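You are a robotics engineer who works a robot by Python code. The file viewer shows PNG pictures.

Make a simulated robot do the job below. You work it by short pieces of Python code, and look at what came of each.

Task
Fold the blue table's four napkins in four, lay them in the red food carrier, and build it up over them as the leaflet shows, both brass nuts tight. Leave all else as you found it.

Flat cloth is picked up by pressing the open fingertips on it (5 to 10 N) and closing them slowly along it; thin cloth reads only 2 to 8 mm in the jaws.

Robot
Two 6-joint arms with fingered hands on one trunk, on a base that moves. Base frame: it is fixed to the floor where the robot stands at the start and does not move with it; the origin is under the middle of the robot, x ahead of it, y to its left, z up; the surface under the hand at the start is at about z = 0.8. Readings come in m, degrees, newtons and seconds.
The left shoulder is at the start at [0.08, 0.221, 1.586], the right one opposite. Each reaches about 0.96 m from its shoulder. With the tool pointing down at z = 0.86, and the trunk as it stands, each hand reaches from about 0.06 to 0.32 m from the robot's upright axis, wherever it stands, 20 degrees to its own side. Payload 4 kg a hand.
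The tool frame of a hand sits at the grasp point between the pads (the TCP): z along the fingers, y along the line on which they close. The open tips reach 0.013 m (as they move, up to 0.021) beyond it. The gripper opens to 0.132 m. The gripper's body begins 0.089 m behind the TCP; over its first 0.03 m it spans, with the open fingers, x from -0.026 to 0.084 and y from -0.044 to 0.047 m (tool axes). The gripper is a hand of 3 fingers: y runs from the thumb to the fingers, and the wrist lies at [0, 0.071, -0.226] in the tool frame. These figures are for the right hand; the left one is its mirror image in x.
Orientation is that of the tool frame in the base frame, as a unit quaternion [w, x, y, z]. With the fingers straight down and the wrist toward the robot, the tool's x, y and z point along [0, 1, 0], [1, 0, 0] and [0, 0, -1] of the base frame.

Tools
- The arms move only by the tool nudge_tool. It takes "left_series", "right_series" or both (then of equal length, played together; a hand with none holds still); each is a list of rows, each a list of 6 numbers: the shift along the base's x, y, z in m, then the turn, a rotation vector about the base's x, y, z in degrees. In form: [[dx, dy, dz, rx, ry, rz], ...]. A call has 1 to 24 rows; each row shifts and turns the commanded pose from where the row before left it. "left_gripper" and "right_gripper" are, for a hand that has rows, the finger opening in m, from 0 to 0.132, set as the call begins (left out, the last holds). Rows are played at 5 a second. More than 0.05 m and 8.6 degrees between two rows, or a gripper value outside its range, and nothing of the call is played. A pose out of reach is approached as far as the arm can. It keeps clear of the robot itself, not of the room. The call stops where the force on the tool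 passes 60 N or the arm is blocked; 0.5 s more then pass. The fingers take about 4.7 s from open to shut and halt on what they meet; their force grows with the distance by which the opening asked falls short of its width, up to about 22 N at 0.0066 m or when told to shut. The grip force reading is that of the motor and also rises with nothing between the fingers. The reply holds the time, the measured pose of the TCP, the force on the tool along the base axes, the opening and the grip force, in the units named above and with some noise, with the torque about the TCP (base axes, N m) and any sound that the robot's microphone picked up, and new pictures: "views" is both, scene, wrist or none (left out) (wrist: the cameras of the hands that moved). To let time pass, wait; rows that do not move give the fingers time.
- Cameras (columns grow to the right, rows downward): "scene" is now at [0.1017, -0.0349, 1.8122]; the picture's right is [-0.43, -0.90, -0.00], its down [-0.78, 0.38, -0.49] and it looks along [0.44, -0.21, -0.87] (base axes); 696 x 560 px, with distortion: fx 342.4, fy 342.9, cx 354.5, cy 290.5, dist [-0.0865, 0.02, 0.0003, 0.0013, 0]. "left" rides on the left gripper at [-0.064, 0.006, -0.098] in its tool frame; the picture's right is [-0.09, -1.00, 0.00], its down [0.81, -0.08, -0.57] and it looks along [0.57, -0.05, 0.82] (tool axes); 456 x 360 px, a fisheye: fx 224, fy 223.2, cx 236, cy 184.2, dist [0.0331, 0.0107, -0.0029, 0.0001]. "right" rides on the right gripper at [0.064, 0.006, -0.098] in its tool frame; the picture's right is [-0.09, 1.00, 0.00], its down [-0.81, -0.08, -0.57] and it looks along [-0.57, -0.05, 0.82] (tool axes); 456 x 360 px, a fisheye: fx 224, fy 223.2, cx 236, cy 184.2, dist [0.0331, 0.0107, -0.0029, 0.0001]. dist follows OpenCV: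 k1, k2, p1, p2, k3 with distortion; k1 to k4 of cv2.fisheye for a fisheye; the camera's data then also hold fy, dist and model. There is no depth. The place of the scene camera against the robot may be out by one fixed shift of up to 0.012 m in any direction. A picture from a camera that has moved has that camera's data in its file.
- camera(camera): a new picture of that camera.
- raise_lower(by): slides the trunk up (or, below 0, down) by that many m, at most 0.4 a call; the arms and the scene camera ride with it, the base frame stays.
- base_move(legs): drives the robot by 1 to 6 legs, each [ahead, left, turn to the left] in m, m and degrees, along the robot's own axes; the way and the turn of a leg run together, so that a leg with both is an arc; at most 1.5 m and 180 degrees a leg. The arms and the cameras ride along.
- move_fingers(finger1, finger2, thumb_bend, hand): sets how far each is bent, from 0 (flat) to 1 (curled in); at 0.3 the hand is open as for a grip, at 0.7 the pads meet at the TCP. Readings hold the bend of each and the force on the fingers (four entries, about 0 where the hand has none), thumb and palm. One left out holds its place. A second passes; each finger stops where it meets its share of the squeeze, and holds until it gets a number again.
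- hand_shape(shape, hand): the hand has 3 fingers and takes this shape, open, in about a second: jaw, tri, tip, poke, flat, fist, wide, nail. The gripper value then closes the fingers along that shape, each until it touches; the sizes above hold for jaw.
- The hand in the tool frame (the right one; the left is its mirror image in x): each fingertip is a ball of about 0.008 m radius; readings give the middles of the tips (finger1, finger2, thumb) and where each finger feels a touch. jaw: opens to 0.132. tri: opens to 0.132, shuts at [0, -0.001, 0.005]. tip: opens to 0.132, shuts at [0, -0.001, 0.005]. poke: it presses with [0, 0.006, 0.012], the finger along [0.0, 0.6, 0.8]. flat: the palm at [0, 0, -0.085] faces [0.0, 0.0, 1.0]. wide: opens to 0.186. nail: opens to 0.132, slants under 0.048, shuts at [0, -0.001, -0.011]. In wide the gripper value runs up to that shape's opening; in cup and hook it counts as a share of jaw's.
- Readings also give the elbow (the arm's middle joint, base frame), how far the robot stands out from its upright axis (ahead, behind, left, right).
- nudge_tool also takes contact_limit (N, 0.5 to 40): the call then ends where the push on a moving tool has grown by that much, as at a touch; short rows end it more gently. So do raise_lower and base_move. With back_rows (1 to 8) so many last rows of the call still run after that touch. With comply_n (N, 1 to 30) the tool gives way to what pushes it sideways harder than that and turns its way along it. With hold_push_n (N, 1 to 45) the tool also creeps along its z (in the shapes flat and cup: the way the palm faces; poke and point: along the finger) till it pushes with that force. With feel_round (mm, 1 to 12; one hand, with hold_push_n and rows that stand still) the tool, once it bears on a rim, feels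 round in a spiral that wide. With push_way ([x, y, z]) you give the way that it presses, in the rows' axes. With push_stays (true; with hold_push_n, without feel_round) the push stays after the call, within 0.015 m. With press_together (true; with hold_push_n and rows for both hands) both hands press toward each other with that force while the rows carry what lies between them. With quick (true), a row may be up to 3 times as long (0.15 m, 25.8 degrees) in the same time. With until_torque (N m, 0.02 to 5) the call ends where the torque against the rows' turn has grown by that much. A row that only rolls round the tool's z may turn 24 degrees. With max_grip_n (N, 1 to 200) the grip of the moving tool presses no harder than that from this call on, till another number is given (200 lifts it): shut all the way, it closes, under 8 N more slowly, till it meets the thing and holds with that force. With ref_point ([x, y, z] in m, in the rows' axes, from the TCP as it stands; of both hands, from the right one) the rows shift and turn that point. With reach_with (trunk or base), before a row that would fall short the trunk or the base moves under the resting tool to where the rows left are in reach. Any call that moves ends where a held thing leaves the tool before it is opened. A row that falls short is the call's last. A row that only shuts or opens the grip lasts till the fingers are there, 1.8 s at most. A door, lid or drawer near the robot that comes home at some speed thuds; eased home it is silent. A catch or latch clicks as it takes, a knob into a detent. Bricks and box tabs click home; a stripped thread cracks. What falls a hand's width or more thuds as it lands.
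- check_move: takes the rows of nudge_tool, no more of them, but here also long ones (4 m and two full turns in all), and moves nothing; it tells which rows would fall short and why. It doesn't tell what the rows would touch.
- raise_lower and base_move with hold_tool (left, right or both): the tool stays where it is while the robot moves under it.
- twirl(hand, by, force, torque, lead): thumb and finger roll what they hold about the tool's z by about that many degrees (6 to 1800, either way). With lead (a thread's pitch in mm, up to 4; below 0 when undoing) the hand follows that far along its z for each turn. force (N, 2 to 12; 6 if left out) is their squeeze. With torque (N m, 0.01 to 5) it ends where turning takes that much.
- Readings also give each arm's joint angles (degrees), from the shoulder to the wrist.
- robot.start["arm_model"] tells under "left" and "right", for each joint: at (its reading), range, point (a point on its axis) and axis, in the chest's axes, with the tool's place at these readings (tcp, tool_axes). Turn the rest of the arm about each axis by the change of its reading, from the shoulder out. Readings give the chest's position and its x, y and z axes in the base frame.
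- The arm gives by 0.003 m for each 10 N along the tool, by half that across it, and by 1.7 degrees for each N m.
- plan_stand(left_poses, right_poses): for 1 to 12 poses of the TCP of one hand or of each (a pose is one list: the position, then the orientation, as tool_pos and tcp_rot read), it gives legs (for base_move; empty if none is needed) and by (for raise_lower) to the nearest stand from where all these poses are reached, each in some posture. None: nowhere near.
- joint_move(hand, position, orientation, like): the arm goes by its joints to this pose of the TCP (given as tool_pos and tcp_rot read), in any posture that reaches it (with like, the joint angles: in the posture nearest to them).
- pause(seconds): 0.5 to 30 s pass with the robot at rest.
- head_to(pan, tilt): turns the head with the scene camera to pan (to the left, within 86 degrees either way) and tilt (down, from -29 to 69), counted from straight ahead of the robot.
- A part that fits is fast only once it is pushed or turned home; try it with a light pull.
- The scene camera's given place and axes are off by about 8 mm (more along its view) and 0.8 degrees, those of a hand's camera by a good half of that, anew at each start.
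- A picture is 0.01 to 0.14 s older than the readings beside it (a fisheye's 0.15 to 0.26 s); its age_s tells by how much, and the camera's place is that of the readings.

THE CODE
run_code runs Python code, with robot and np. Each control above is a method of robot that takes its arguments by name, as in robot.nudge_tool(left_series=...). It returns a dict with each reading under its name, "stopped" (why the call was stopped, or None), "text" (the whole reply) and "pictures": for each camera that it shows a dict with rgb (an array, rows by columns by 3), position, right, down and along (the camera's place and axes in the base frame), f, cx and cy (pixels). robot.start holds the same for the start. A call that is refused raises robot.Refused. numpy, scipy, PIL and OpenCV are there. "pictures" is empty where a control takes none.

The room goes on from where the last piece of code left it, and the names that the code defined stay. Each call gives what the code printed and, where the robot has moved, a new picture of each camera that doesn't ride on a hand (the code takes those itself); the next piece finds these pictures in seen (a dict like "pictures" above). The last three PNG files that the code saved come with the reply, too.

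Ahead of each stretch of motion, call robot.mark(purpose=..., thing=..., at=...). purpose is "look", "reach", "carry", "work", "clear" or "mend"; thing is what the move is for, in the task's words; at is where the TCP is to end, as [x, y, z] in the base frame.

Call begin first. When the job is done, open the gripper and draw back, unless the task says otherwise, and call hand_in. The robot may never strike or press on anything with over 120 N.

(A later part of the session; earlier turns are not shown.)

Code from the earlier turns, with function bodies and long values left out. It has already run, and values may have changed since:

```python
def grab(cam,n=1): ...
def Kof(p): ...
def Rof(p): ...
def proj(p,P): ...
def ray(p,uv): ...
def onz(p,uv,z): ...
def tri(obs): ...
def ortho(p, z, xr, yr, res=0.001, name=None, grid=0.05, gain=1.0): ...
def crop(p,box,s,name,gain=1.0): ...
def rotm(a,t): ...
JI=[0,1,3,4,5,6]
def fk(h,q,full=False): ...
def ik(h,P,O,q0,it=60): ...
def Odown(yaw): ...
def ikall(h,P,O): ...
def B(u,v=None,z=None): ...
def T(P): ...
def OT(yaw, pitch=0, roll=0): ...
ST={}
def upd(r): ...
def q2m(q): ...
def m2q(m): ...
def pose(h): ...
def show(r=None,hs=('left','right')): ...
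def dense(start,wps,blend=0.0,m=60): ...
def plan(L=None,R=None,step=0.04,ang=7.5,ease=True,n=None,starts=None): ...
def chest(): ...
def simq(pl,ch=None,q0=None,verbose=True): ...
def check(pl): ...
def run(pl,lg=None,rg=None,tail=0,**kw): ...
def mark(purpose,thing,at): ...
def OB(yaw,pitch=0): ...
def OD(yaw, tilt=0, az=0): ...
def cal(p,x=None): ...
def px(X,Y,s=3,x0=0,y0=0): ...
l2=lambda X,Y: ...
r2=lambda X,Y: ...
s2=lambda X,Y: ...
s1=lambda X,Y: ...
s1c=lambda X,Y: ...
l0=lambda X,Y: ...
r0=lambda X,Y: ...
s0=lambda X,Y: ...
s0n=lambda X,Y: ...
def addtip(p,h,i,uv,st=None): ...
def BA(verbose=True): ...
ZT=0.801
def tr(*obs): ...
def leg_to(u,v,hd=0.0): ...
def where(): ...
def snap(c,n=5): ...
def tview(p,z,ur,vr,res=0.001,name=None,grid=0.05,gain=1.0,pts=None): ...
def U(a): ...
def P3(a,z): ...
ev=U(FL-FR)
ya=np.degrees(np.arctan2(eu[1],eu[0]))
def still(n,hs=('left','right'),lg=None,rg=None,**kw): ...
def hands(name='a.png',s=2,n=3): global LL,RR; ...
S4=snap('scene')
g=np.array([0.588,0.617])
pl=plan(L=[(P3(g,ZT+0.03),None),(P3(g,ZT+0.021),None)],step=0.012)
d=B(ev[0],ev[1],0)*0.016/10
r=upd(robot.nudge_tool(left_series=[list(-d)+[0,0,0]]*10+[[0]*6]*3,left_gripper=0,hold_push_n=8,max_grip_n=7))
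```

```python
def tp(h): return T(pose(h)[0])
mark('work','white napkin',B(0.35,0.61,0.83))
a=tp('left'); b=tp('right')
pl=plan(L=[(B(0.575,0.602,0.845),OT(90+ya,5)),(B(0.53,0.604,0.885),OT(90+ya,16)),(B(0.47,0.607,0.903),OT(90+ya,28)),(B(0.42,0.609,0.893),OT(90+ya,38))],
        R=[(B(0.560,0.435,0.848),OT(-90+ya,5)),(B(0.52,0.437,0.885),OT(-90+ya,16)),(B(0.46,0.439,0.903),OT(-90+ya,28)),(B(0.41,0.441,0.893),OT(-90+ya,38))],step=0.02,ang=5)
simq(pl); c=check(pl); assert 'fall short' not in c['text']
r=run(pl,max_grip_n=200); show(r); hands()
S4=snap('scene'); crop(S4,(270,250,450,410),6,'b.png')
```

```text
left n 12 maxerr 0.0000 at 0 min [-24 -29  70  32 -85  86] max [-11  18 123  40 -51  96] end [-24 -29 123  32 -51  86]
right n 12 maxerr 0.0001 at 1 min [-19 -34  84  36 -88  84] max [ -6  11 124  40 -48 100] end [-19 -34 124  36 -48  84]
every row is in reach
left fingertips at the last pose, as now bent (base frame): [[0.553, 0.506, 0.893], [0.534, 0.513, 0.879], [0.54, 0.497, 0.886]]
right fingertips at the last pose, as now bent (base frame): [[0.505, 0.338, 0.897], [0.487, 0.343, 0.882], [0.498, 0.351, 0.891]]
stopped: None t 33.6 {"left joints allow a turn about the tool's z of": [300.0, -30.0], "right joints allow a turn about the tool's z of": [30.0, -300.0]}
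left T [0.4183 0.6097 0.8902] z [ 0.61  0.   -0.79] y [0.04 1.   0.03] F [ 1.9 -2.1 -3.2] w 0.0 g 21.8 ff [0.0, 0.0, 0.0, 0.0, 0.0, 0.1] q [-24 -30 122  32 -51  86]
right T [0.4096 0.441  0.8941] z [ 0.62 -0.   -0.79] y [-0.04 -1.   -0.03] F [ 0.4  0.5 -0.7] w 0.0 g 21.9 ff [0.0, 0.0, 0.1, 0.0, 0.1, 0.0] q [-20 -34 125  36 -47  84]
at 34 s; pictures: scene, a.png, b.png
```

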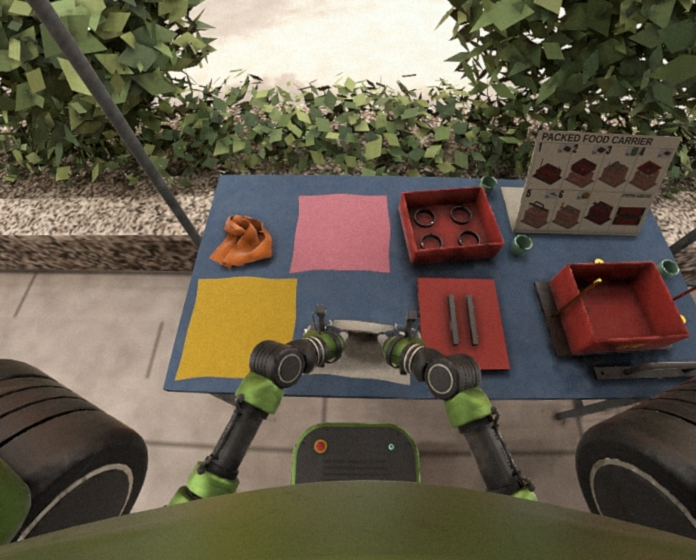

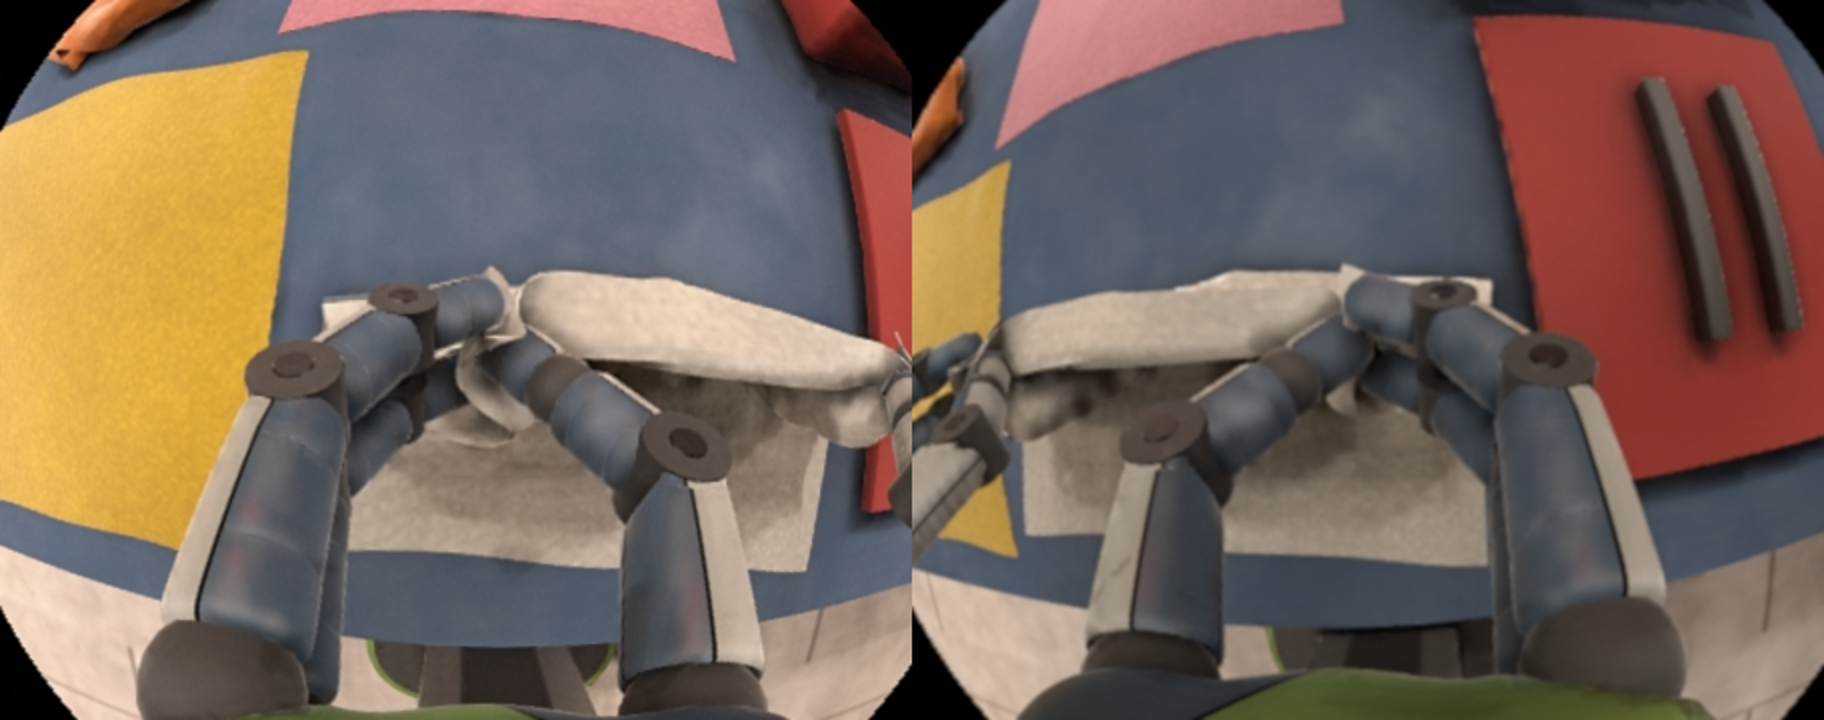

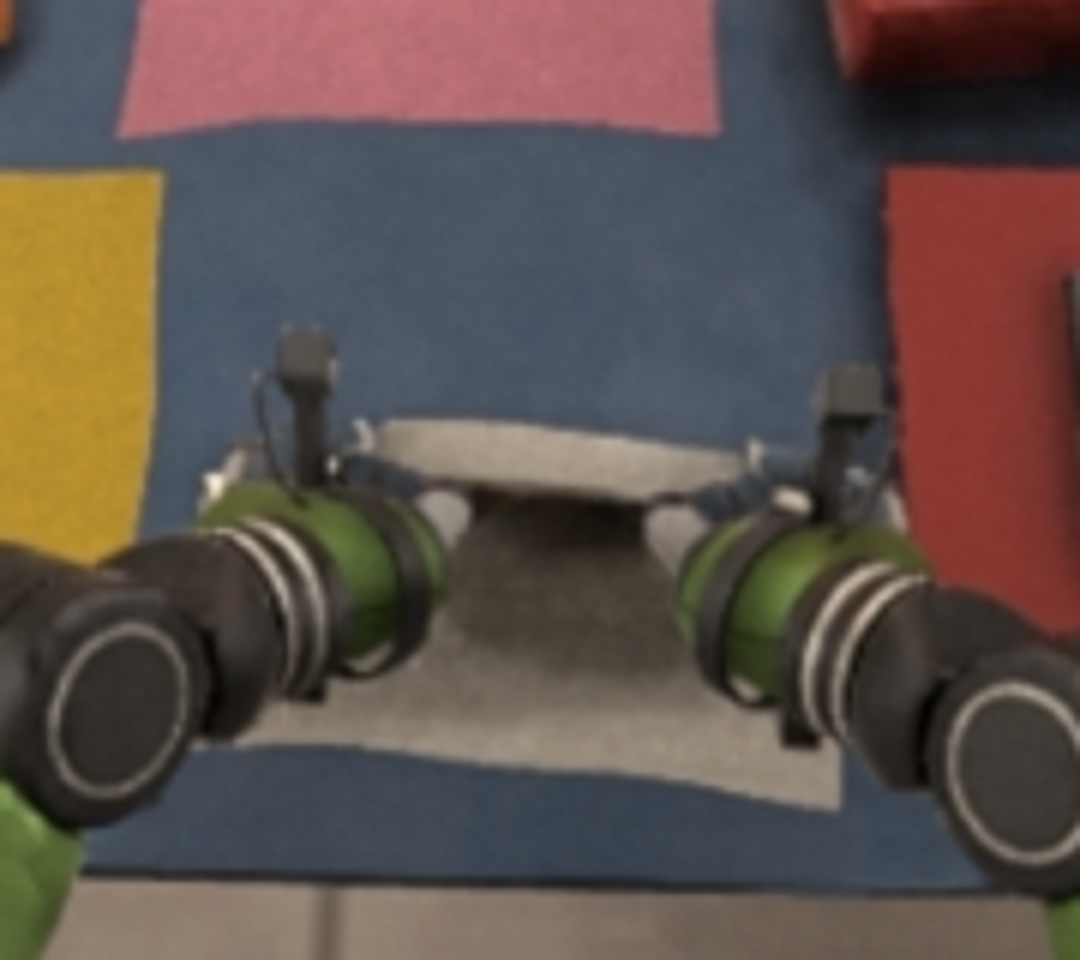

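```python
print('NL',T(onz(RR,px(1027-912,536,2),ZT)),'NR',T(onz(LL,px(807,572,2),ZT)),T(onz(S4,px(840,808,6,270,250),ZT)))
pl=plan(L=[(B(0.38,0.611,0.865),OT(90+ya,54)),(B(0.357,0.613,0.834),OT(90+ya,66))],
        R=[(B(0.37,0.443,0.865),OT(-90+ya,54)),(B(0.345,0.445,0.834),OT(-90+ya,66))],step=0.015,ang=5)
simq(pl); c=check(pl)
```

```text
NL [[0.32587788 0.69126125 0.801     ]] NR [[0.30486437 0.40406216 0.801     ]] [[0.30914895 0.40440542 0.801     ]]
left n 7 maxerr 0.0002 at 5 min [-58 -39 101  -4 -51  39] max [-24 -29 122  70  15 114] end [-58 -38 101  63  15  47]
right n 7 maxerr 0.0001 at 5 min [-66 -42 101  36 -47  38] max [-19 -34 124  76  26  84] end [-66 -40 101  65  26  52]
left hand would fall short: row 6, 7 (row 6: the arm can't take that pose from this posture; short by 0.013 m and 4.0 degrees; another posture of the arm reaches the last pose; with reach_with the robot looks for a place from which the rows are in reach)
right hand would fall short: row 5, 6, 7 (row 5: the arm can't take that pose from this posture; short by 0.007 m and 2.0 degrees; another posture of the arm reaches the last pose; with reach_with the robot looks for a place from which the rows are in reach)
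left fingertips at the last pose, as now bent (base frame): [[0.49, 0.522, 0.843], [0.481, 0.526, 0.821], [0.482, 0.514, 0.832]]
right fingertips at the last pose, as now bent (base fram
at 34 s; pictures: scene
```

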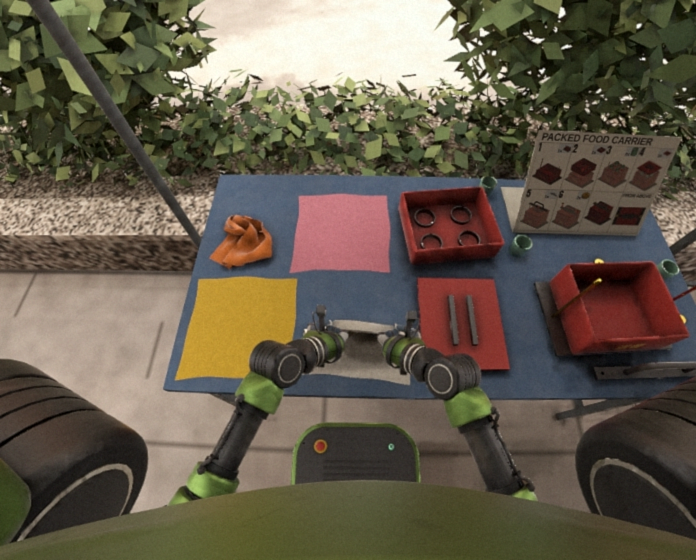

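```python
cp,cR=chest()
for back,dzz in ((0,0),(0.1,0),(0.1,-0.08),(0.15,-0.1)):
  ch=(cp-B(back,0,-dzz),cR)
  for pit in (48,56,66,80):
    pl=plan(L=[(B(0.38,0.611,0.865),OT(90+ya,(38+pit)/2)),(B(0.357,0.613,0.834),OT(90+ya,pit))],
        R=[(B(0.37,0.443,0.865),OT(-90+ya,(38+pit)/2)),(B(0.345,0.445,0.834),OT(-90+ya,pit))],step=0.015,ang=5)
    q=simq(pl,ch,verbose=False); print(back,dzz,pit,q['left'][JI].round(),q['right'][JI].round())
```

```text
0 0 48 [-41. -39. 112.  27. -18.  88.] [-42. -42. 113.  20. -11.  99.]
0 0 56 [-48. -39. 108. -10.  -6. 123.] [-64. -41. 108. -83. -18. 172.]
0 0 66 [-58. -38. 101.  63.  15.  47.] [-66. -40. 101.  65.  26.  52.]
0 0 80 [-68. -34.  89.  50.  36.  56.] [-79. -35.  88.  59.  48.  55.]
0.1 0 48 [-22. -26. 106.  45. -34.  63.] [-19. -30. 108.  51. -31.  60.]
0.1 0 56 [-24. -28. 103.  56. -24.  47.] [-22. -31. 104.  68. -22.  39.]
0.1 0 66 [-27. -28.  97.  92. -16.   7.] [-25. -31.  97. 110. -17.  -8.]
0.1 0 80 [-30. -26.  85. 150. -24. -60.] [-28. -28.  85. 155. -29. -61.]
0.1 -0.08 48 [-22. -28. 121.  35. -44.  76.] [-19. -32. 123.  39. -40.  75.]
0.1 -0.08 56 [-24. -31. 118.  39. -33.  67.] [-22. -34. 119.  46. -28.  63.]
0.1 -0.08 66 [-27. -32. 113.  55. -20.  46.] [-25. -36. 114.  70. -17.  33.]
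0.1 -0.08 80 [-30. -32. 104. 126. -14. -34.] [-28. -34. 104. 140. -18. -44.]
0.15 -0.1 48 [-18. -21. 120.  35. -51.  76.] [-15. -25. 121.  38. -48.  76.]
0.15 -0.1 56 [-19. -24. 118.  39. -41.  67.] [-16. -27. 119.  44. -37.  65.]
0.15 -0.1 66 [-21. -26. 113.  51. -28.  49.] [-18. -29. 114.  61. -26.  42.]
0.15 -0.1 80 [-23. -26. 105.  96. -19.  -5.] [-20. -29. 105. 110. -21. -16.]
at 34 s; pictures: none, as the robot has not moved
```

```python
r=upd(robot.base_move(legs=[[-0.11,0,0]],hold_tool='both')); show(r); where()
pl=plan(L=[(B(0.38,0.611,0.865),OT(90+ya,53)),(B(0.357,0.613,0.834),OT(90+ya,64))],
        R=[(B(0.37,0.443,0.865),OT(-90+ya,53)),(B(0.343,0.445,0.834),OT(-90+ya,64))],step=0.015,ang=4)
simq(pl); c=check(pl); assert 'fall short' not in c['text']
r=run(pl); show(r); hands()
S4=snap('scene'); tview(S4,ZT,(0.25,0.6),(0.33,0.75),0.0005,'b.png')
```

```text
stopped: None t 37.0 {}
left T [0.4177 0.6096 0.8899] z [ 0.61  0.   -0.79] y [0.04 1.   0.03] F [ 1.8 -1.7 -4.3] w 0.0 g 21.5 ff [0.0, 0.0, 0.0, 0.0, 0.0, 0.0] q [-15 -13 111  36 -60  80]
right T [0.4088 0.4412 0.8934] z [ 0.62 -0.   -0.79] y [-0.04 -1.   -0.03] F [-0.5  1.3 -1. ] w 0.0 g 22.0 ff [0.0, 0.1, 0.1, 0.0, 0.0, 0.1] q [-12 -17 114  38 -57  81]
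base [-0.084   0.5337] hd 1.0 chest z 1.4359
left n 8 maxerr 0.0001 at 6 min [-24 -27  98  36 -60  18] max [-15 -13 111  81 -19  80] end [-24 -27  98  81 -19  18]
right n 8 maxerr 0.0001 at 8 min [-23 -30  98  38 -57   5] max [-12 -17 114  98 -18  81] end [-23 -30  98  98 -18   5]
every row is in reach
left fingertips at the last pose, as now bent (base frame): [[0.489, 0.522, 0.843], [0.479, 0.527, 0.821], [0.481, 0.514, 0.832]]
right fingertips at the last pose, as now bent (base frame): [[0.438, 0.358, 0.843], [0.429, 0.36, 0.821], [0.434, 0.369, 0.833]]
stopped: None t 39.2 {"left joints allow a turn about the tool's z of": [310.0, 0.0], "right joints allow a turn about the tool's z of": [0.0, 0.0]}
left T [0.3564 0.6131 0.8341] z [ 0.9   0.   -0.44] y [0.02 1.   0.04] F [ 3.4 -3.3 -4.9] w 0.0 g 22.2 ff [0.0, 0.2, 0.1, 0.0, 0.1, 0.1] q [-24 -27  98  82 -19  17]
right T [0.3423 0.445  0.8341] z [ 0.9  -0.   -0.44] y [-0.02 -1.   -0.04] F [-0.2  0.7 -1.6] w 0.0 g 22.2 ff [0.0, 0.0, 0.1, 0.0, 0.0, 0.1] q [-24 -30  98  99 -17   4]
at 39 s; pictures: scene, a.png, b.png
```

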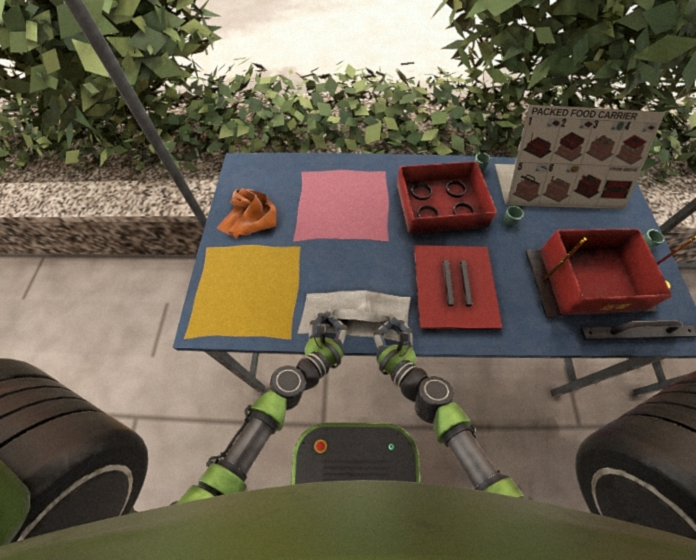

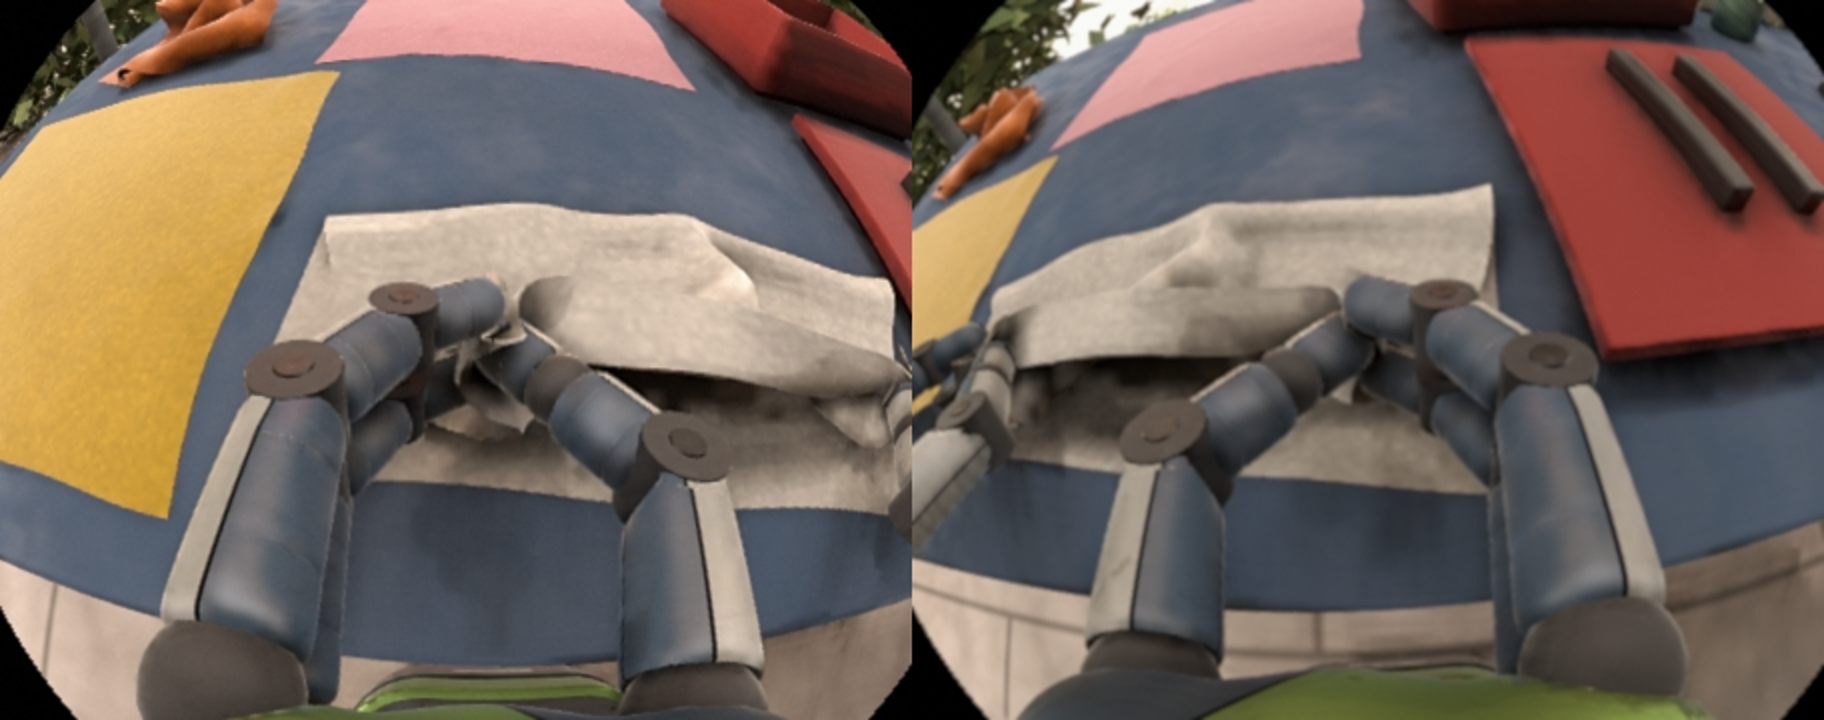

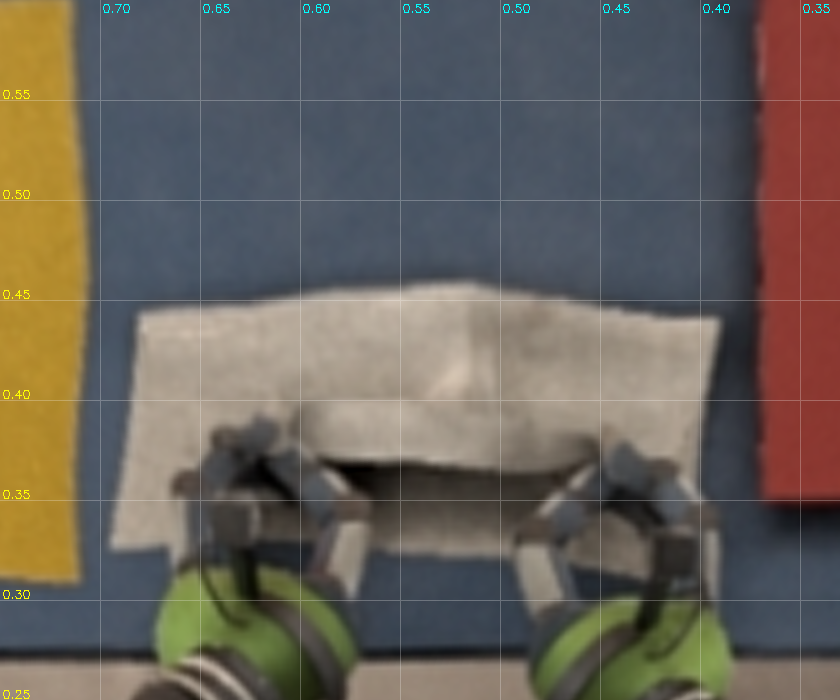

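```python
mark('clear','white napkin',B(0.29,0.66,0.87))
a=tp('left'); b=tp('right')
pl=plan(L=[(B(a+[0,0.022,0]),None)],R=[(B(b+[0,-0.018,0]),None)],n=8,ease=False)
r=run(pl,lg=0.044,rg=0.044); hands('b.png')
pl=plan(L=[(B(a+[-0.06,0.028,0.012]),OT(90+ya,54)),(B(a+[-0.075,0.04,0.06]),OT(90+ya,40))],R=[(B(b+[-0.06,-0.022,0.012]),OT(-90+ya,54)),(B(b+[-0.07,-0.03,0.06]),OT(-90+ya,40))],step=0.02,ang=4)
simq(pl); c=check(pl); assert 'fall short' not in c['text']
r=run(pl); show(r); hands()
S4=snap('scene'); tview(S4,ZT,(0.25,0.6),(0.33,0.75),0.0005,'c.png')
```

```text
left n 8 maxerr 0.0001 at 5 min [-20 -37  98  42 -53  14] max [-13 -28 126  82 -25  70] end [-13 -37 126  42 -53  70]
right n 8 maxerr 0.0001 at 5 min [-21 -40  98  43 -46   5] max [-14 -31 126  95 -22  73] end [-14 -40 126  43 -46  73]
every row is in reach
left fingertips at the last pose, as now bent (base frame): [[0.433, 0.604, 0.898], [0.416, 0.609, 0.883], [0.409, 0.548, 0.89]]
right fingertips at the last pose, as now bent (base frame): [[0.359, 0.316, 0.897], [0.342, 0.321, 0.881], [0.365, 0.378, 0.891]]
stopped: None t 44.0 {"left joints allow a turn about the tool's z of": [300.0, -40.0], "right joints allow a turn about the tool's z of": [30.0, -300.0]}
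left T [0.2807 0.6531 0.8939] z [ 0.65  0.   -0.76] y [0.04 1.   0.03] F [ 1.8 -1.4 -3.9] w 0.0446 g 0.1 ff [0.1, 0.0, 0.1, 0.0, 0.0, 0.1] q [-13 -37 126  42 -53  69]
right T [0.2723 0.415  0.8941] z [ 0.64  0.01 -0.77] y [-0.03 -1.   -0.03] F [-0.7  0.6 -1.2] w 0.0448 g 0.1 ff [0.0, 0.1, 0.0, 0.1, 0.0, 0.0] q [-13 -40 126  44 -47  72]
at 44 s; pictures: scene, b.png, a.png, c.png
```

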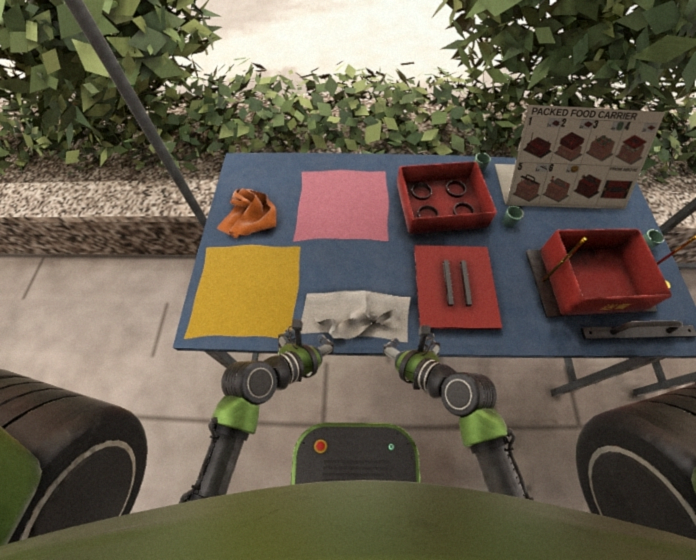

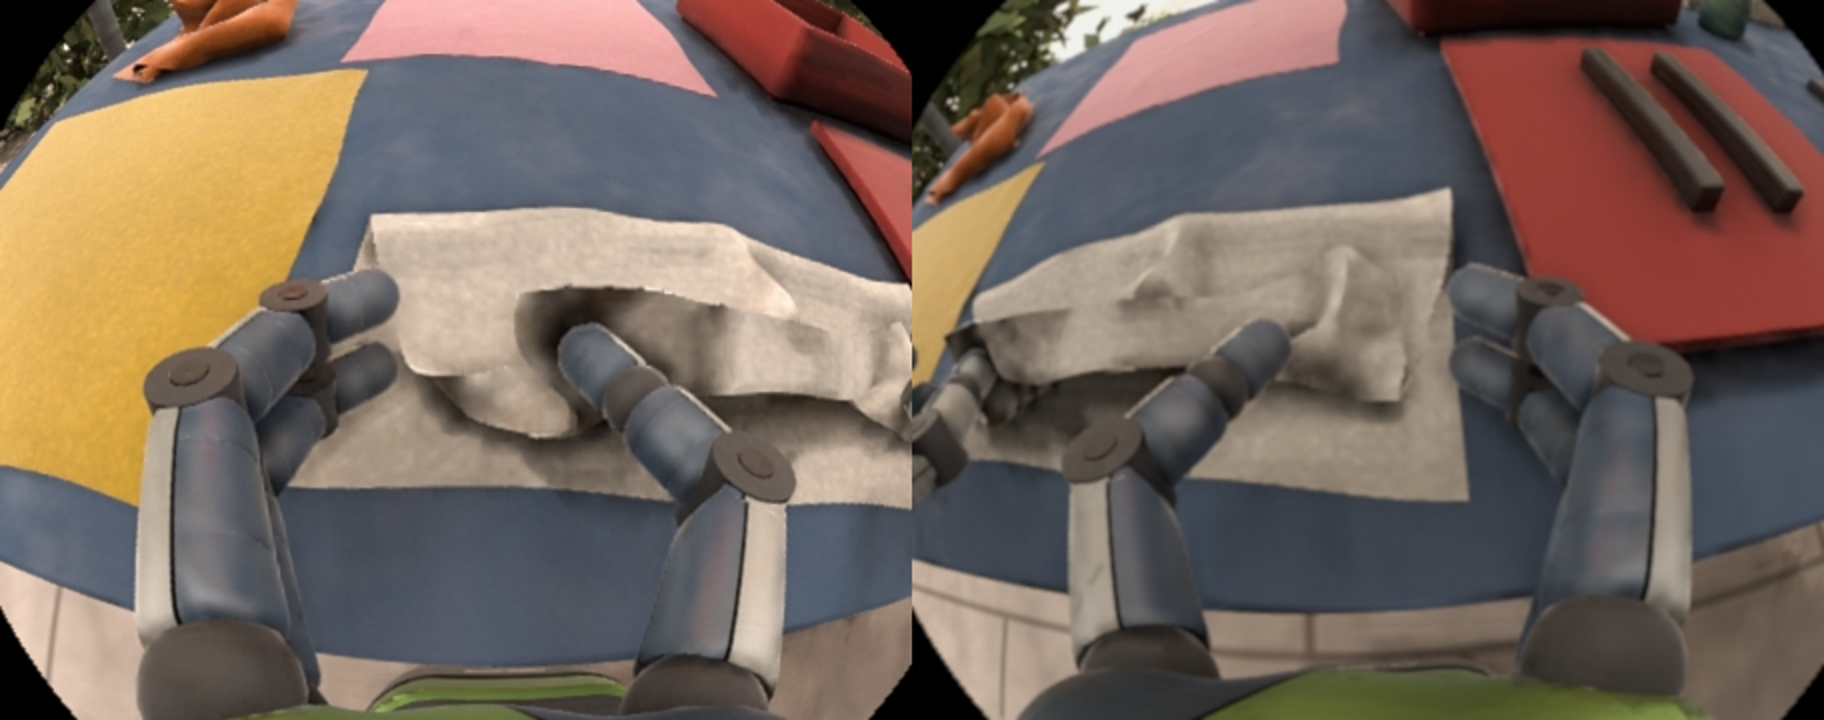

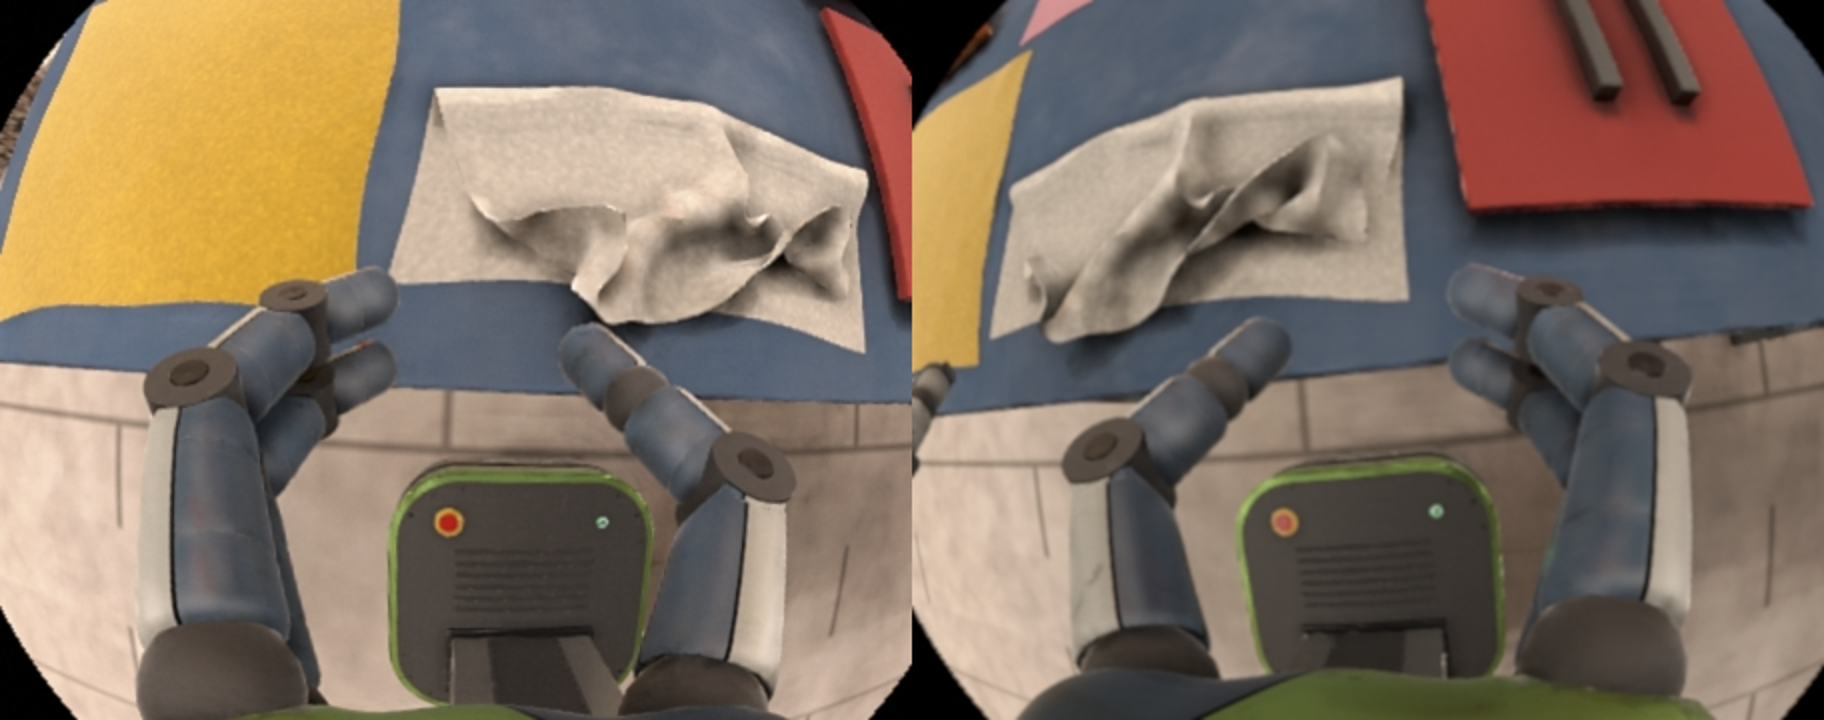

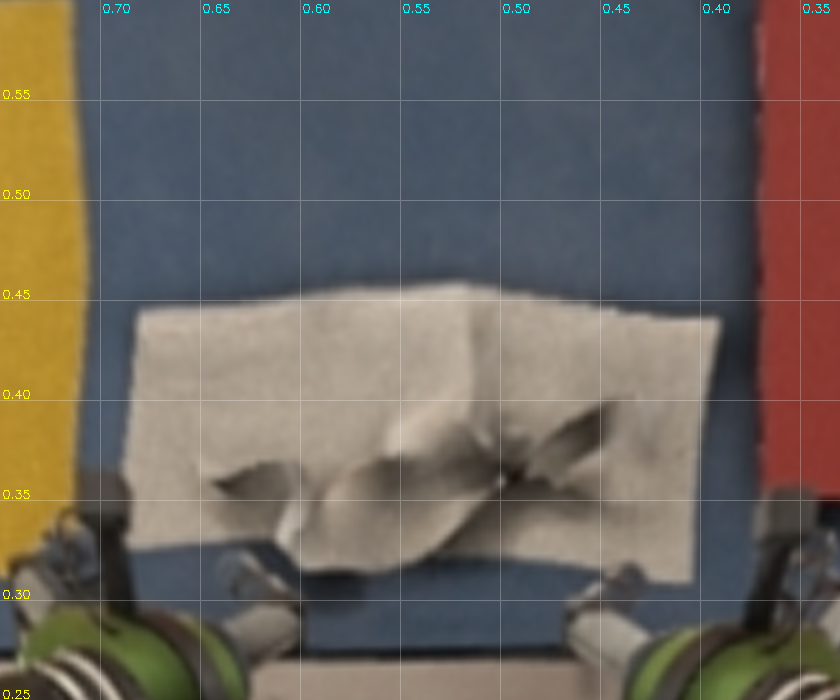

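```python
LL=snap('left',8); RR=snap('right',8); S4=snap('scene',10)
crop(LL,(185,30,445,190),6,'a.png'); crop(RR,(25,25,265,185),6,'b.png'); crop(S4,(290,280,420,350),10,'c.png')
```

```text
at 44 s; pictures: a.png, b.png, c.png
```

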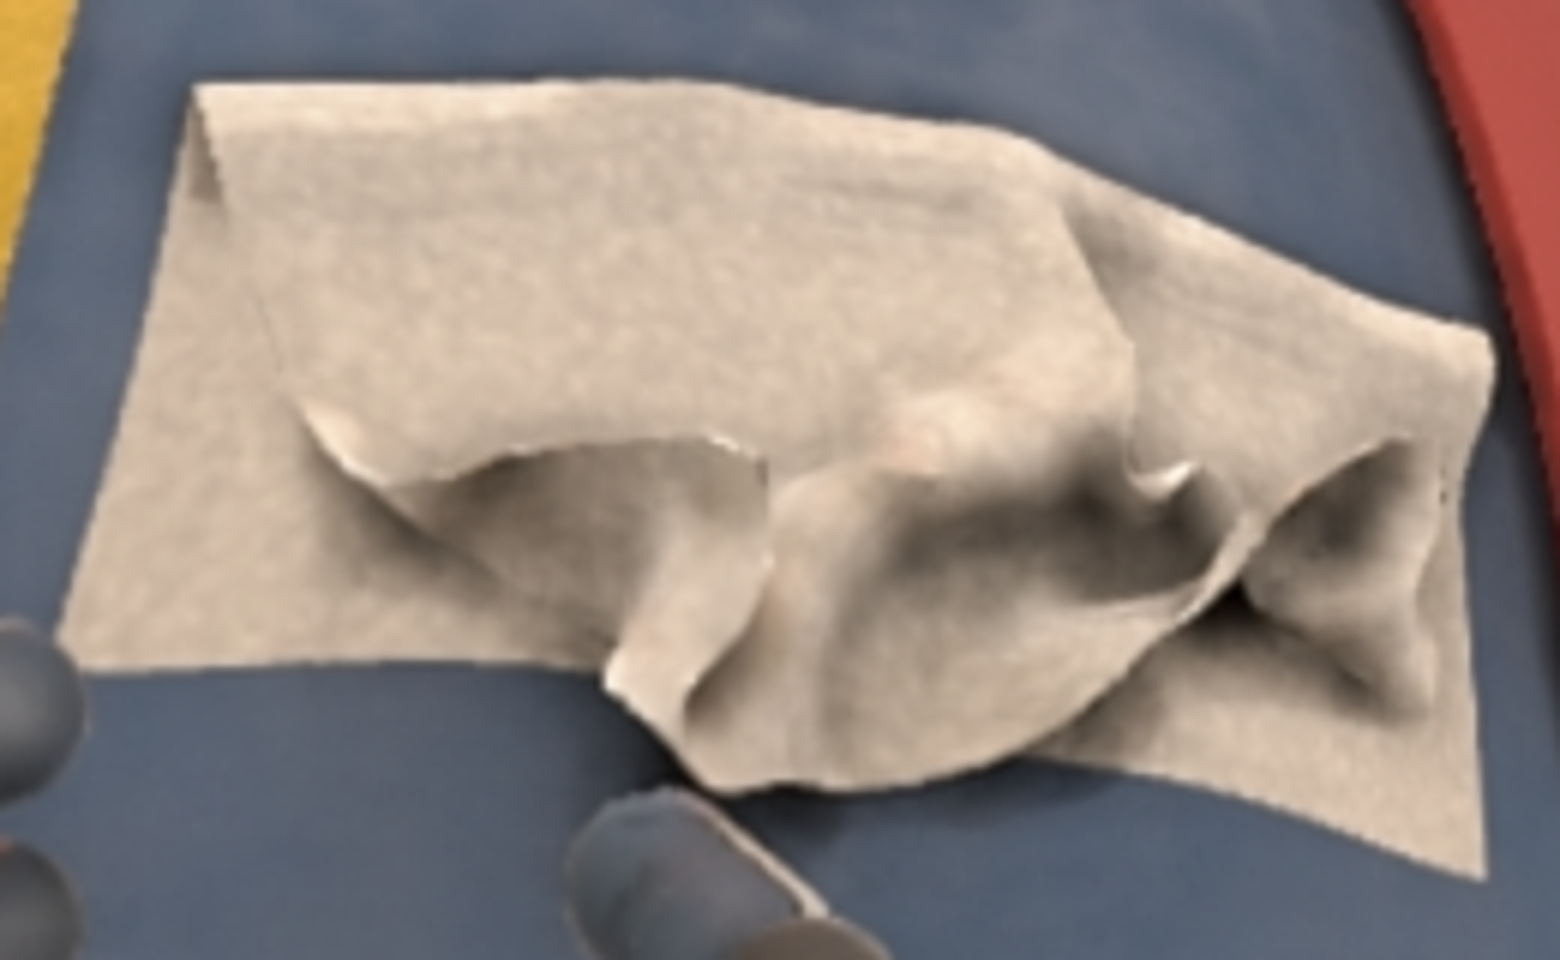

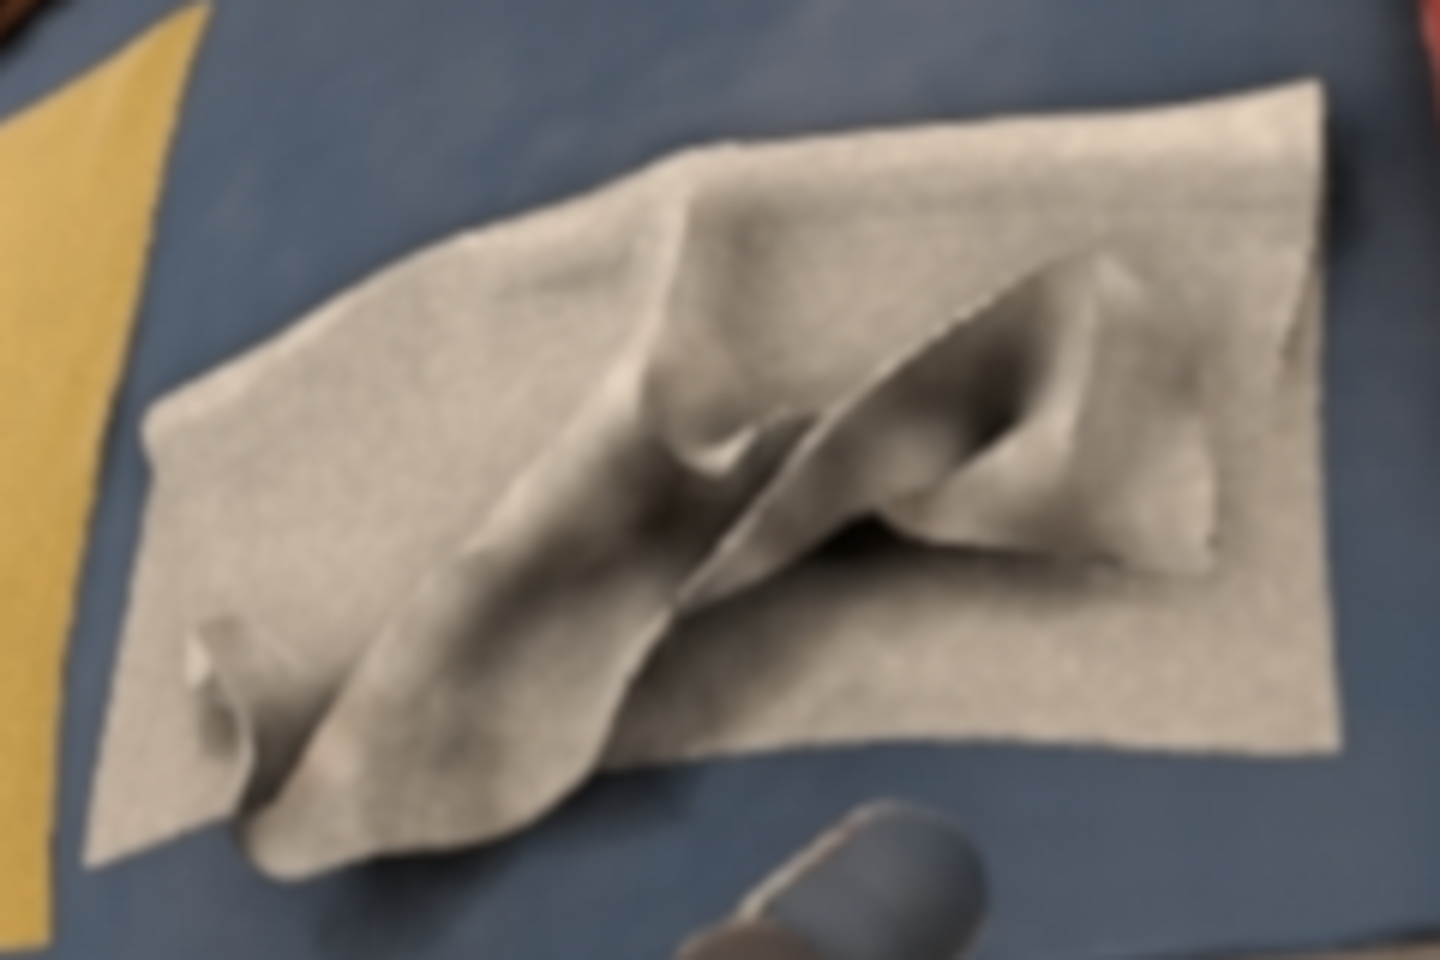

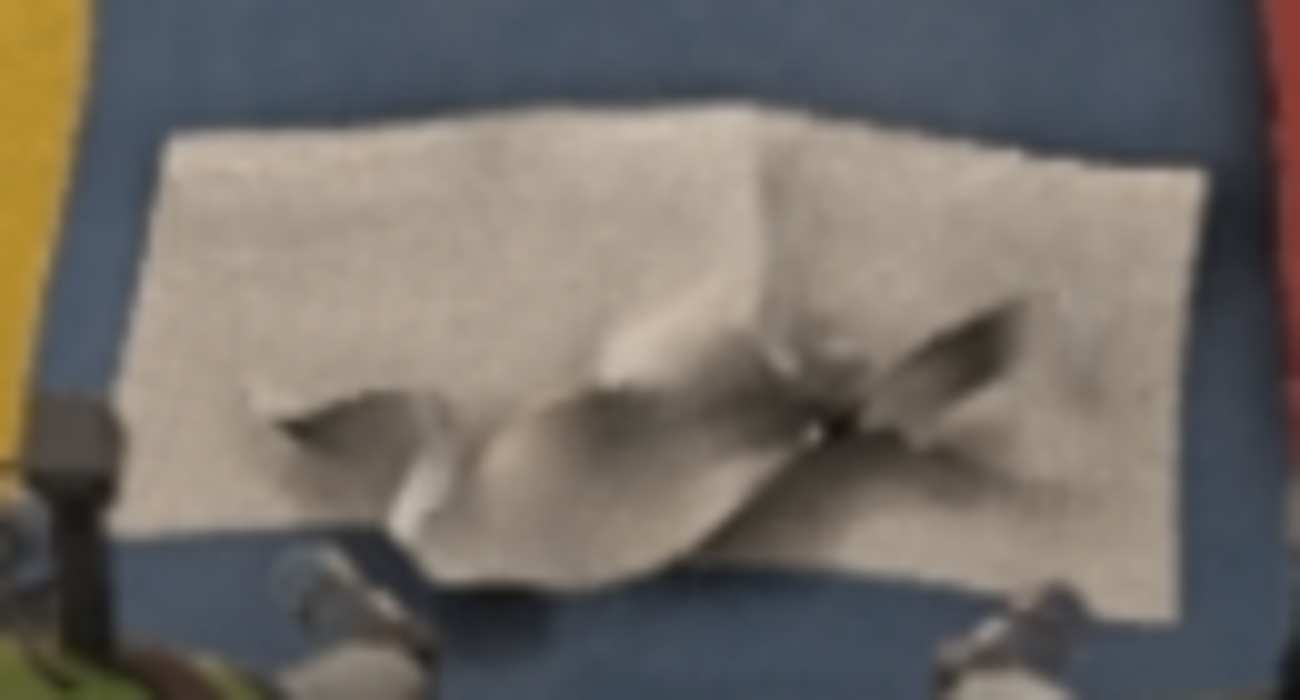

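```python
lc=lambda X,Y:(LL,px(X,Y,6,185,30)); rc=lambda X,Y:(RR,px(X,Y,6,25,25)); sc=lambda X,Y:(S4,px(X,Y,10,290,280))
def t3(*o):
    X,e=tri(list(o)); return T(X).round(4),e
for n,o in dict(foldL=(lc(195,90),rc(145,420),sc(170,135)),a=(lc(385,490),rc(190,645),sc(275,425)),a2=(lc(385,490),sc(275,425)),b=(lc(765,460),rc(235,700),sc(445,400)),b2=(lc(765,460),sc(445,400)),c=(lc(690,720),rc(238,825),sc(420,540)),d=(lc(730,790),rc(280,880),sc(450,590)),
   e=(lc(1180,612),rc(680,605),sc(815,435)),f=(lc(1405,438),rc(1100,258),sc(1030,295)),g=(lc(1425,715),rc(1212,570)),foldR=(lc(1490,335),rc(1320,80),sc(1208,172)),NL=(lc(55,665),rc(85,868),sc(100,545)),NR=(lc(1487,880),rc(1340,750),sc(1177,625))).items():
    print(n,*t3(*o))
```

```text
foldL [0.4393 0.6802 0.8059] [0.0004, 0.0025, 0.0029]
a [0.3595 0.6434 0.8089] [0.0037, 0.0077, 0.004]
a2 [0.3564 0.6438 0.8065] [0.0002, 0.0002]
b [0.3451 0.5948 0.8437] [0.0044, 0.0083, 0.0041]
b2 [0.3472 0.5954 0.849 ] [0.0001, 0.0001]
c [0.3157 0.6013 0.8312] [0.0013, 0.0013, 0.0001]
d [0.3054 0.5938 0.8266] [0.0004, 0.001, 0.0013]
e [0.3452 0.5046 0.8238] [0.0027, 0.0041, 0.0063]
f [0.3937 0.4372 0.8198] [0.0017, 0.0045, 0.0052]
g [0.3409 0.4208 0.801 ] [0.0011, 0.0011]
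foldR [0.4314 0.3919 0.8164] [0.0016, 0.0004, 0.0013]
NL [0.3252 0.6923 0.8002] [0.0037, 0.0005, 0.004]
NR [0.3073 0.4035 0.8007] [0.0016, 0.0011, 0.001]
at 44 s; pictures: none, as the robot has not moved
```

```python
mark('mend','white napkin',B(0.342,0.602,0.838))
pl=plan(L=[(B(0.32,0.625,0.895),OT(112,15)),(B(0.342,0.603,0.878),OT(135))],R=[(B(0.34,0.422,0.89),OT(-120,15)),(B(0.381,0.430,0.86),OT(-148))],step=0.03,ang=7)
simq(pl); c=check(pl); assert 'fall short' not in c['text']
r=run(pl,lg=0.04,rg=0.06); show(r); hands(s=2,n=5)
S4=snap('scene'); crop(S4,(280,250,440,370),8,'c.png')
```

```text
left n 11 maxerr 0.0000 at 2 min [-20 -37 113  18 -68  69] max [-13 -10 126  42 -53 152] end [-20 -10 113  18 -68 152]
right n 11 maxerr 0.0000 at 0 min [-13 -40 108  13 -63  71] max [-10  -8 126  44 -47 160] end [-13  -8 108  13 -63 160]
every row is in reach
left fingertips at the last pose, as now bent (base frame): [[0.457, 0.548, 0.873], [0.437, 0.535, 0.873], [0.48, 0.491, 0.874]]
right fingertips at the last pose, as now bent (base frame): [[0.44, 0.318, 0.854], [0.432, 0.341, 0.854], [0.494, 0.35, 0.855]]
stopped: None t 47.4 {"left joints allow a turn about the tool's z of": [80.0, -10.0], "right joints allow a turn about the tool's z of": [0.0, -90.0]}
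left T [0.3429 0.6036 0.8778] z [-0.01 -0.   -1.  ] y [-0.71  0.7   0.  ] F [-0.3 -0.4  0.5] w 0.0397 g 0.0 ff [0.0, 0.1, 0.0, 0.1, 0.0, 0.0] q [-19 -10 114  18 -68 152]
right T [0.3808 0.4303 0.8587] z [-0.01 -0.01 -1.  ] y [-0.85 -0.53  0.01] F [-0.4  0.3 -0.2] w 0.0594 g 0.2 ff [0.0, 0.1, 0.0, 0.0, 0.1, 0.1] q [-14  -8 108  12 -63 161]
at 47 s; pictures: scene, a.png, c.png
```

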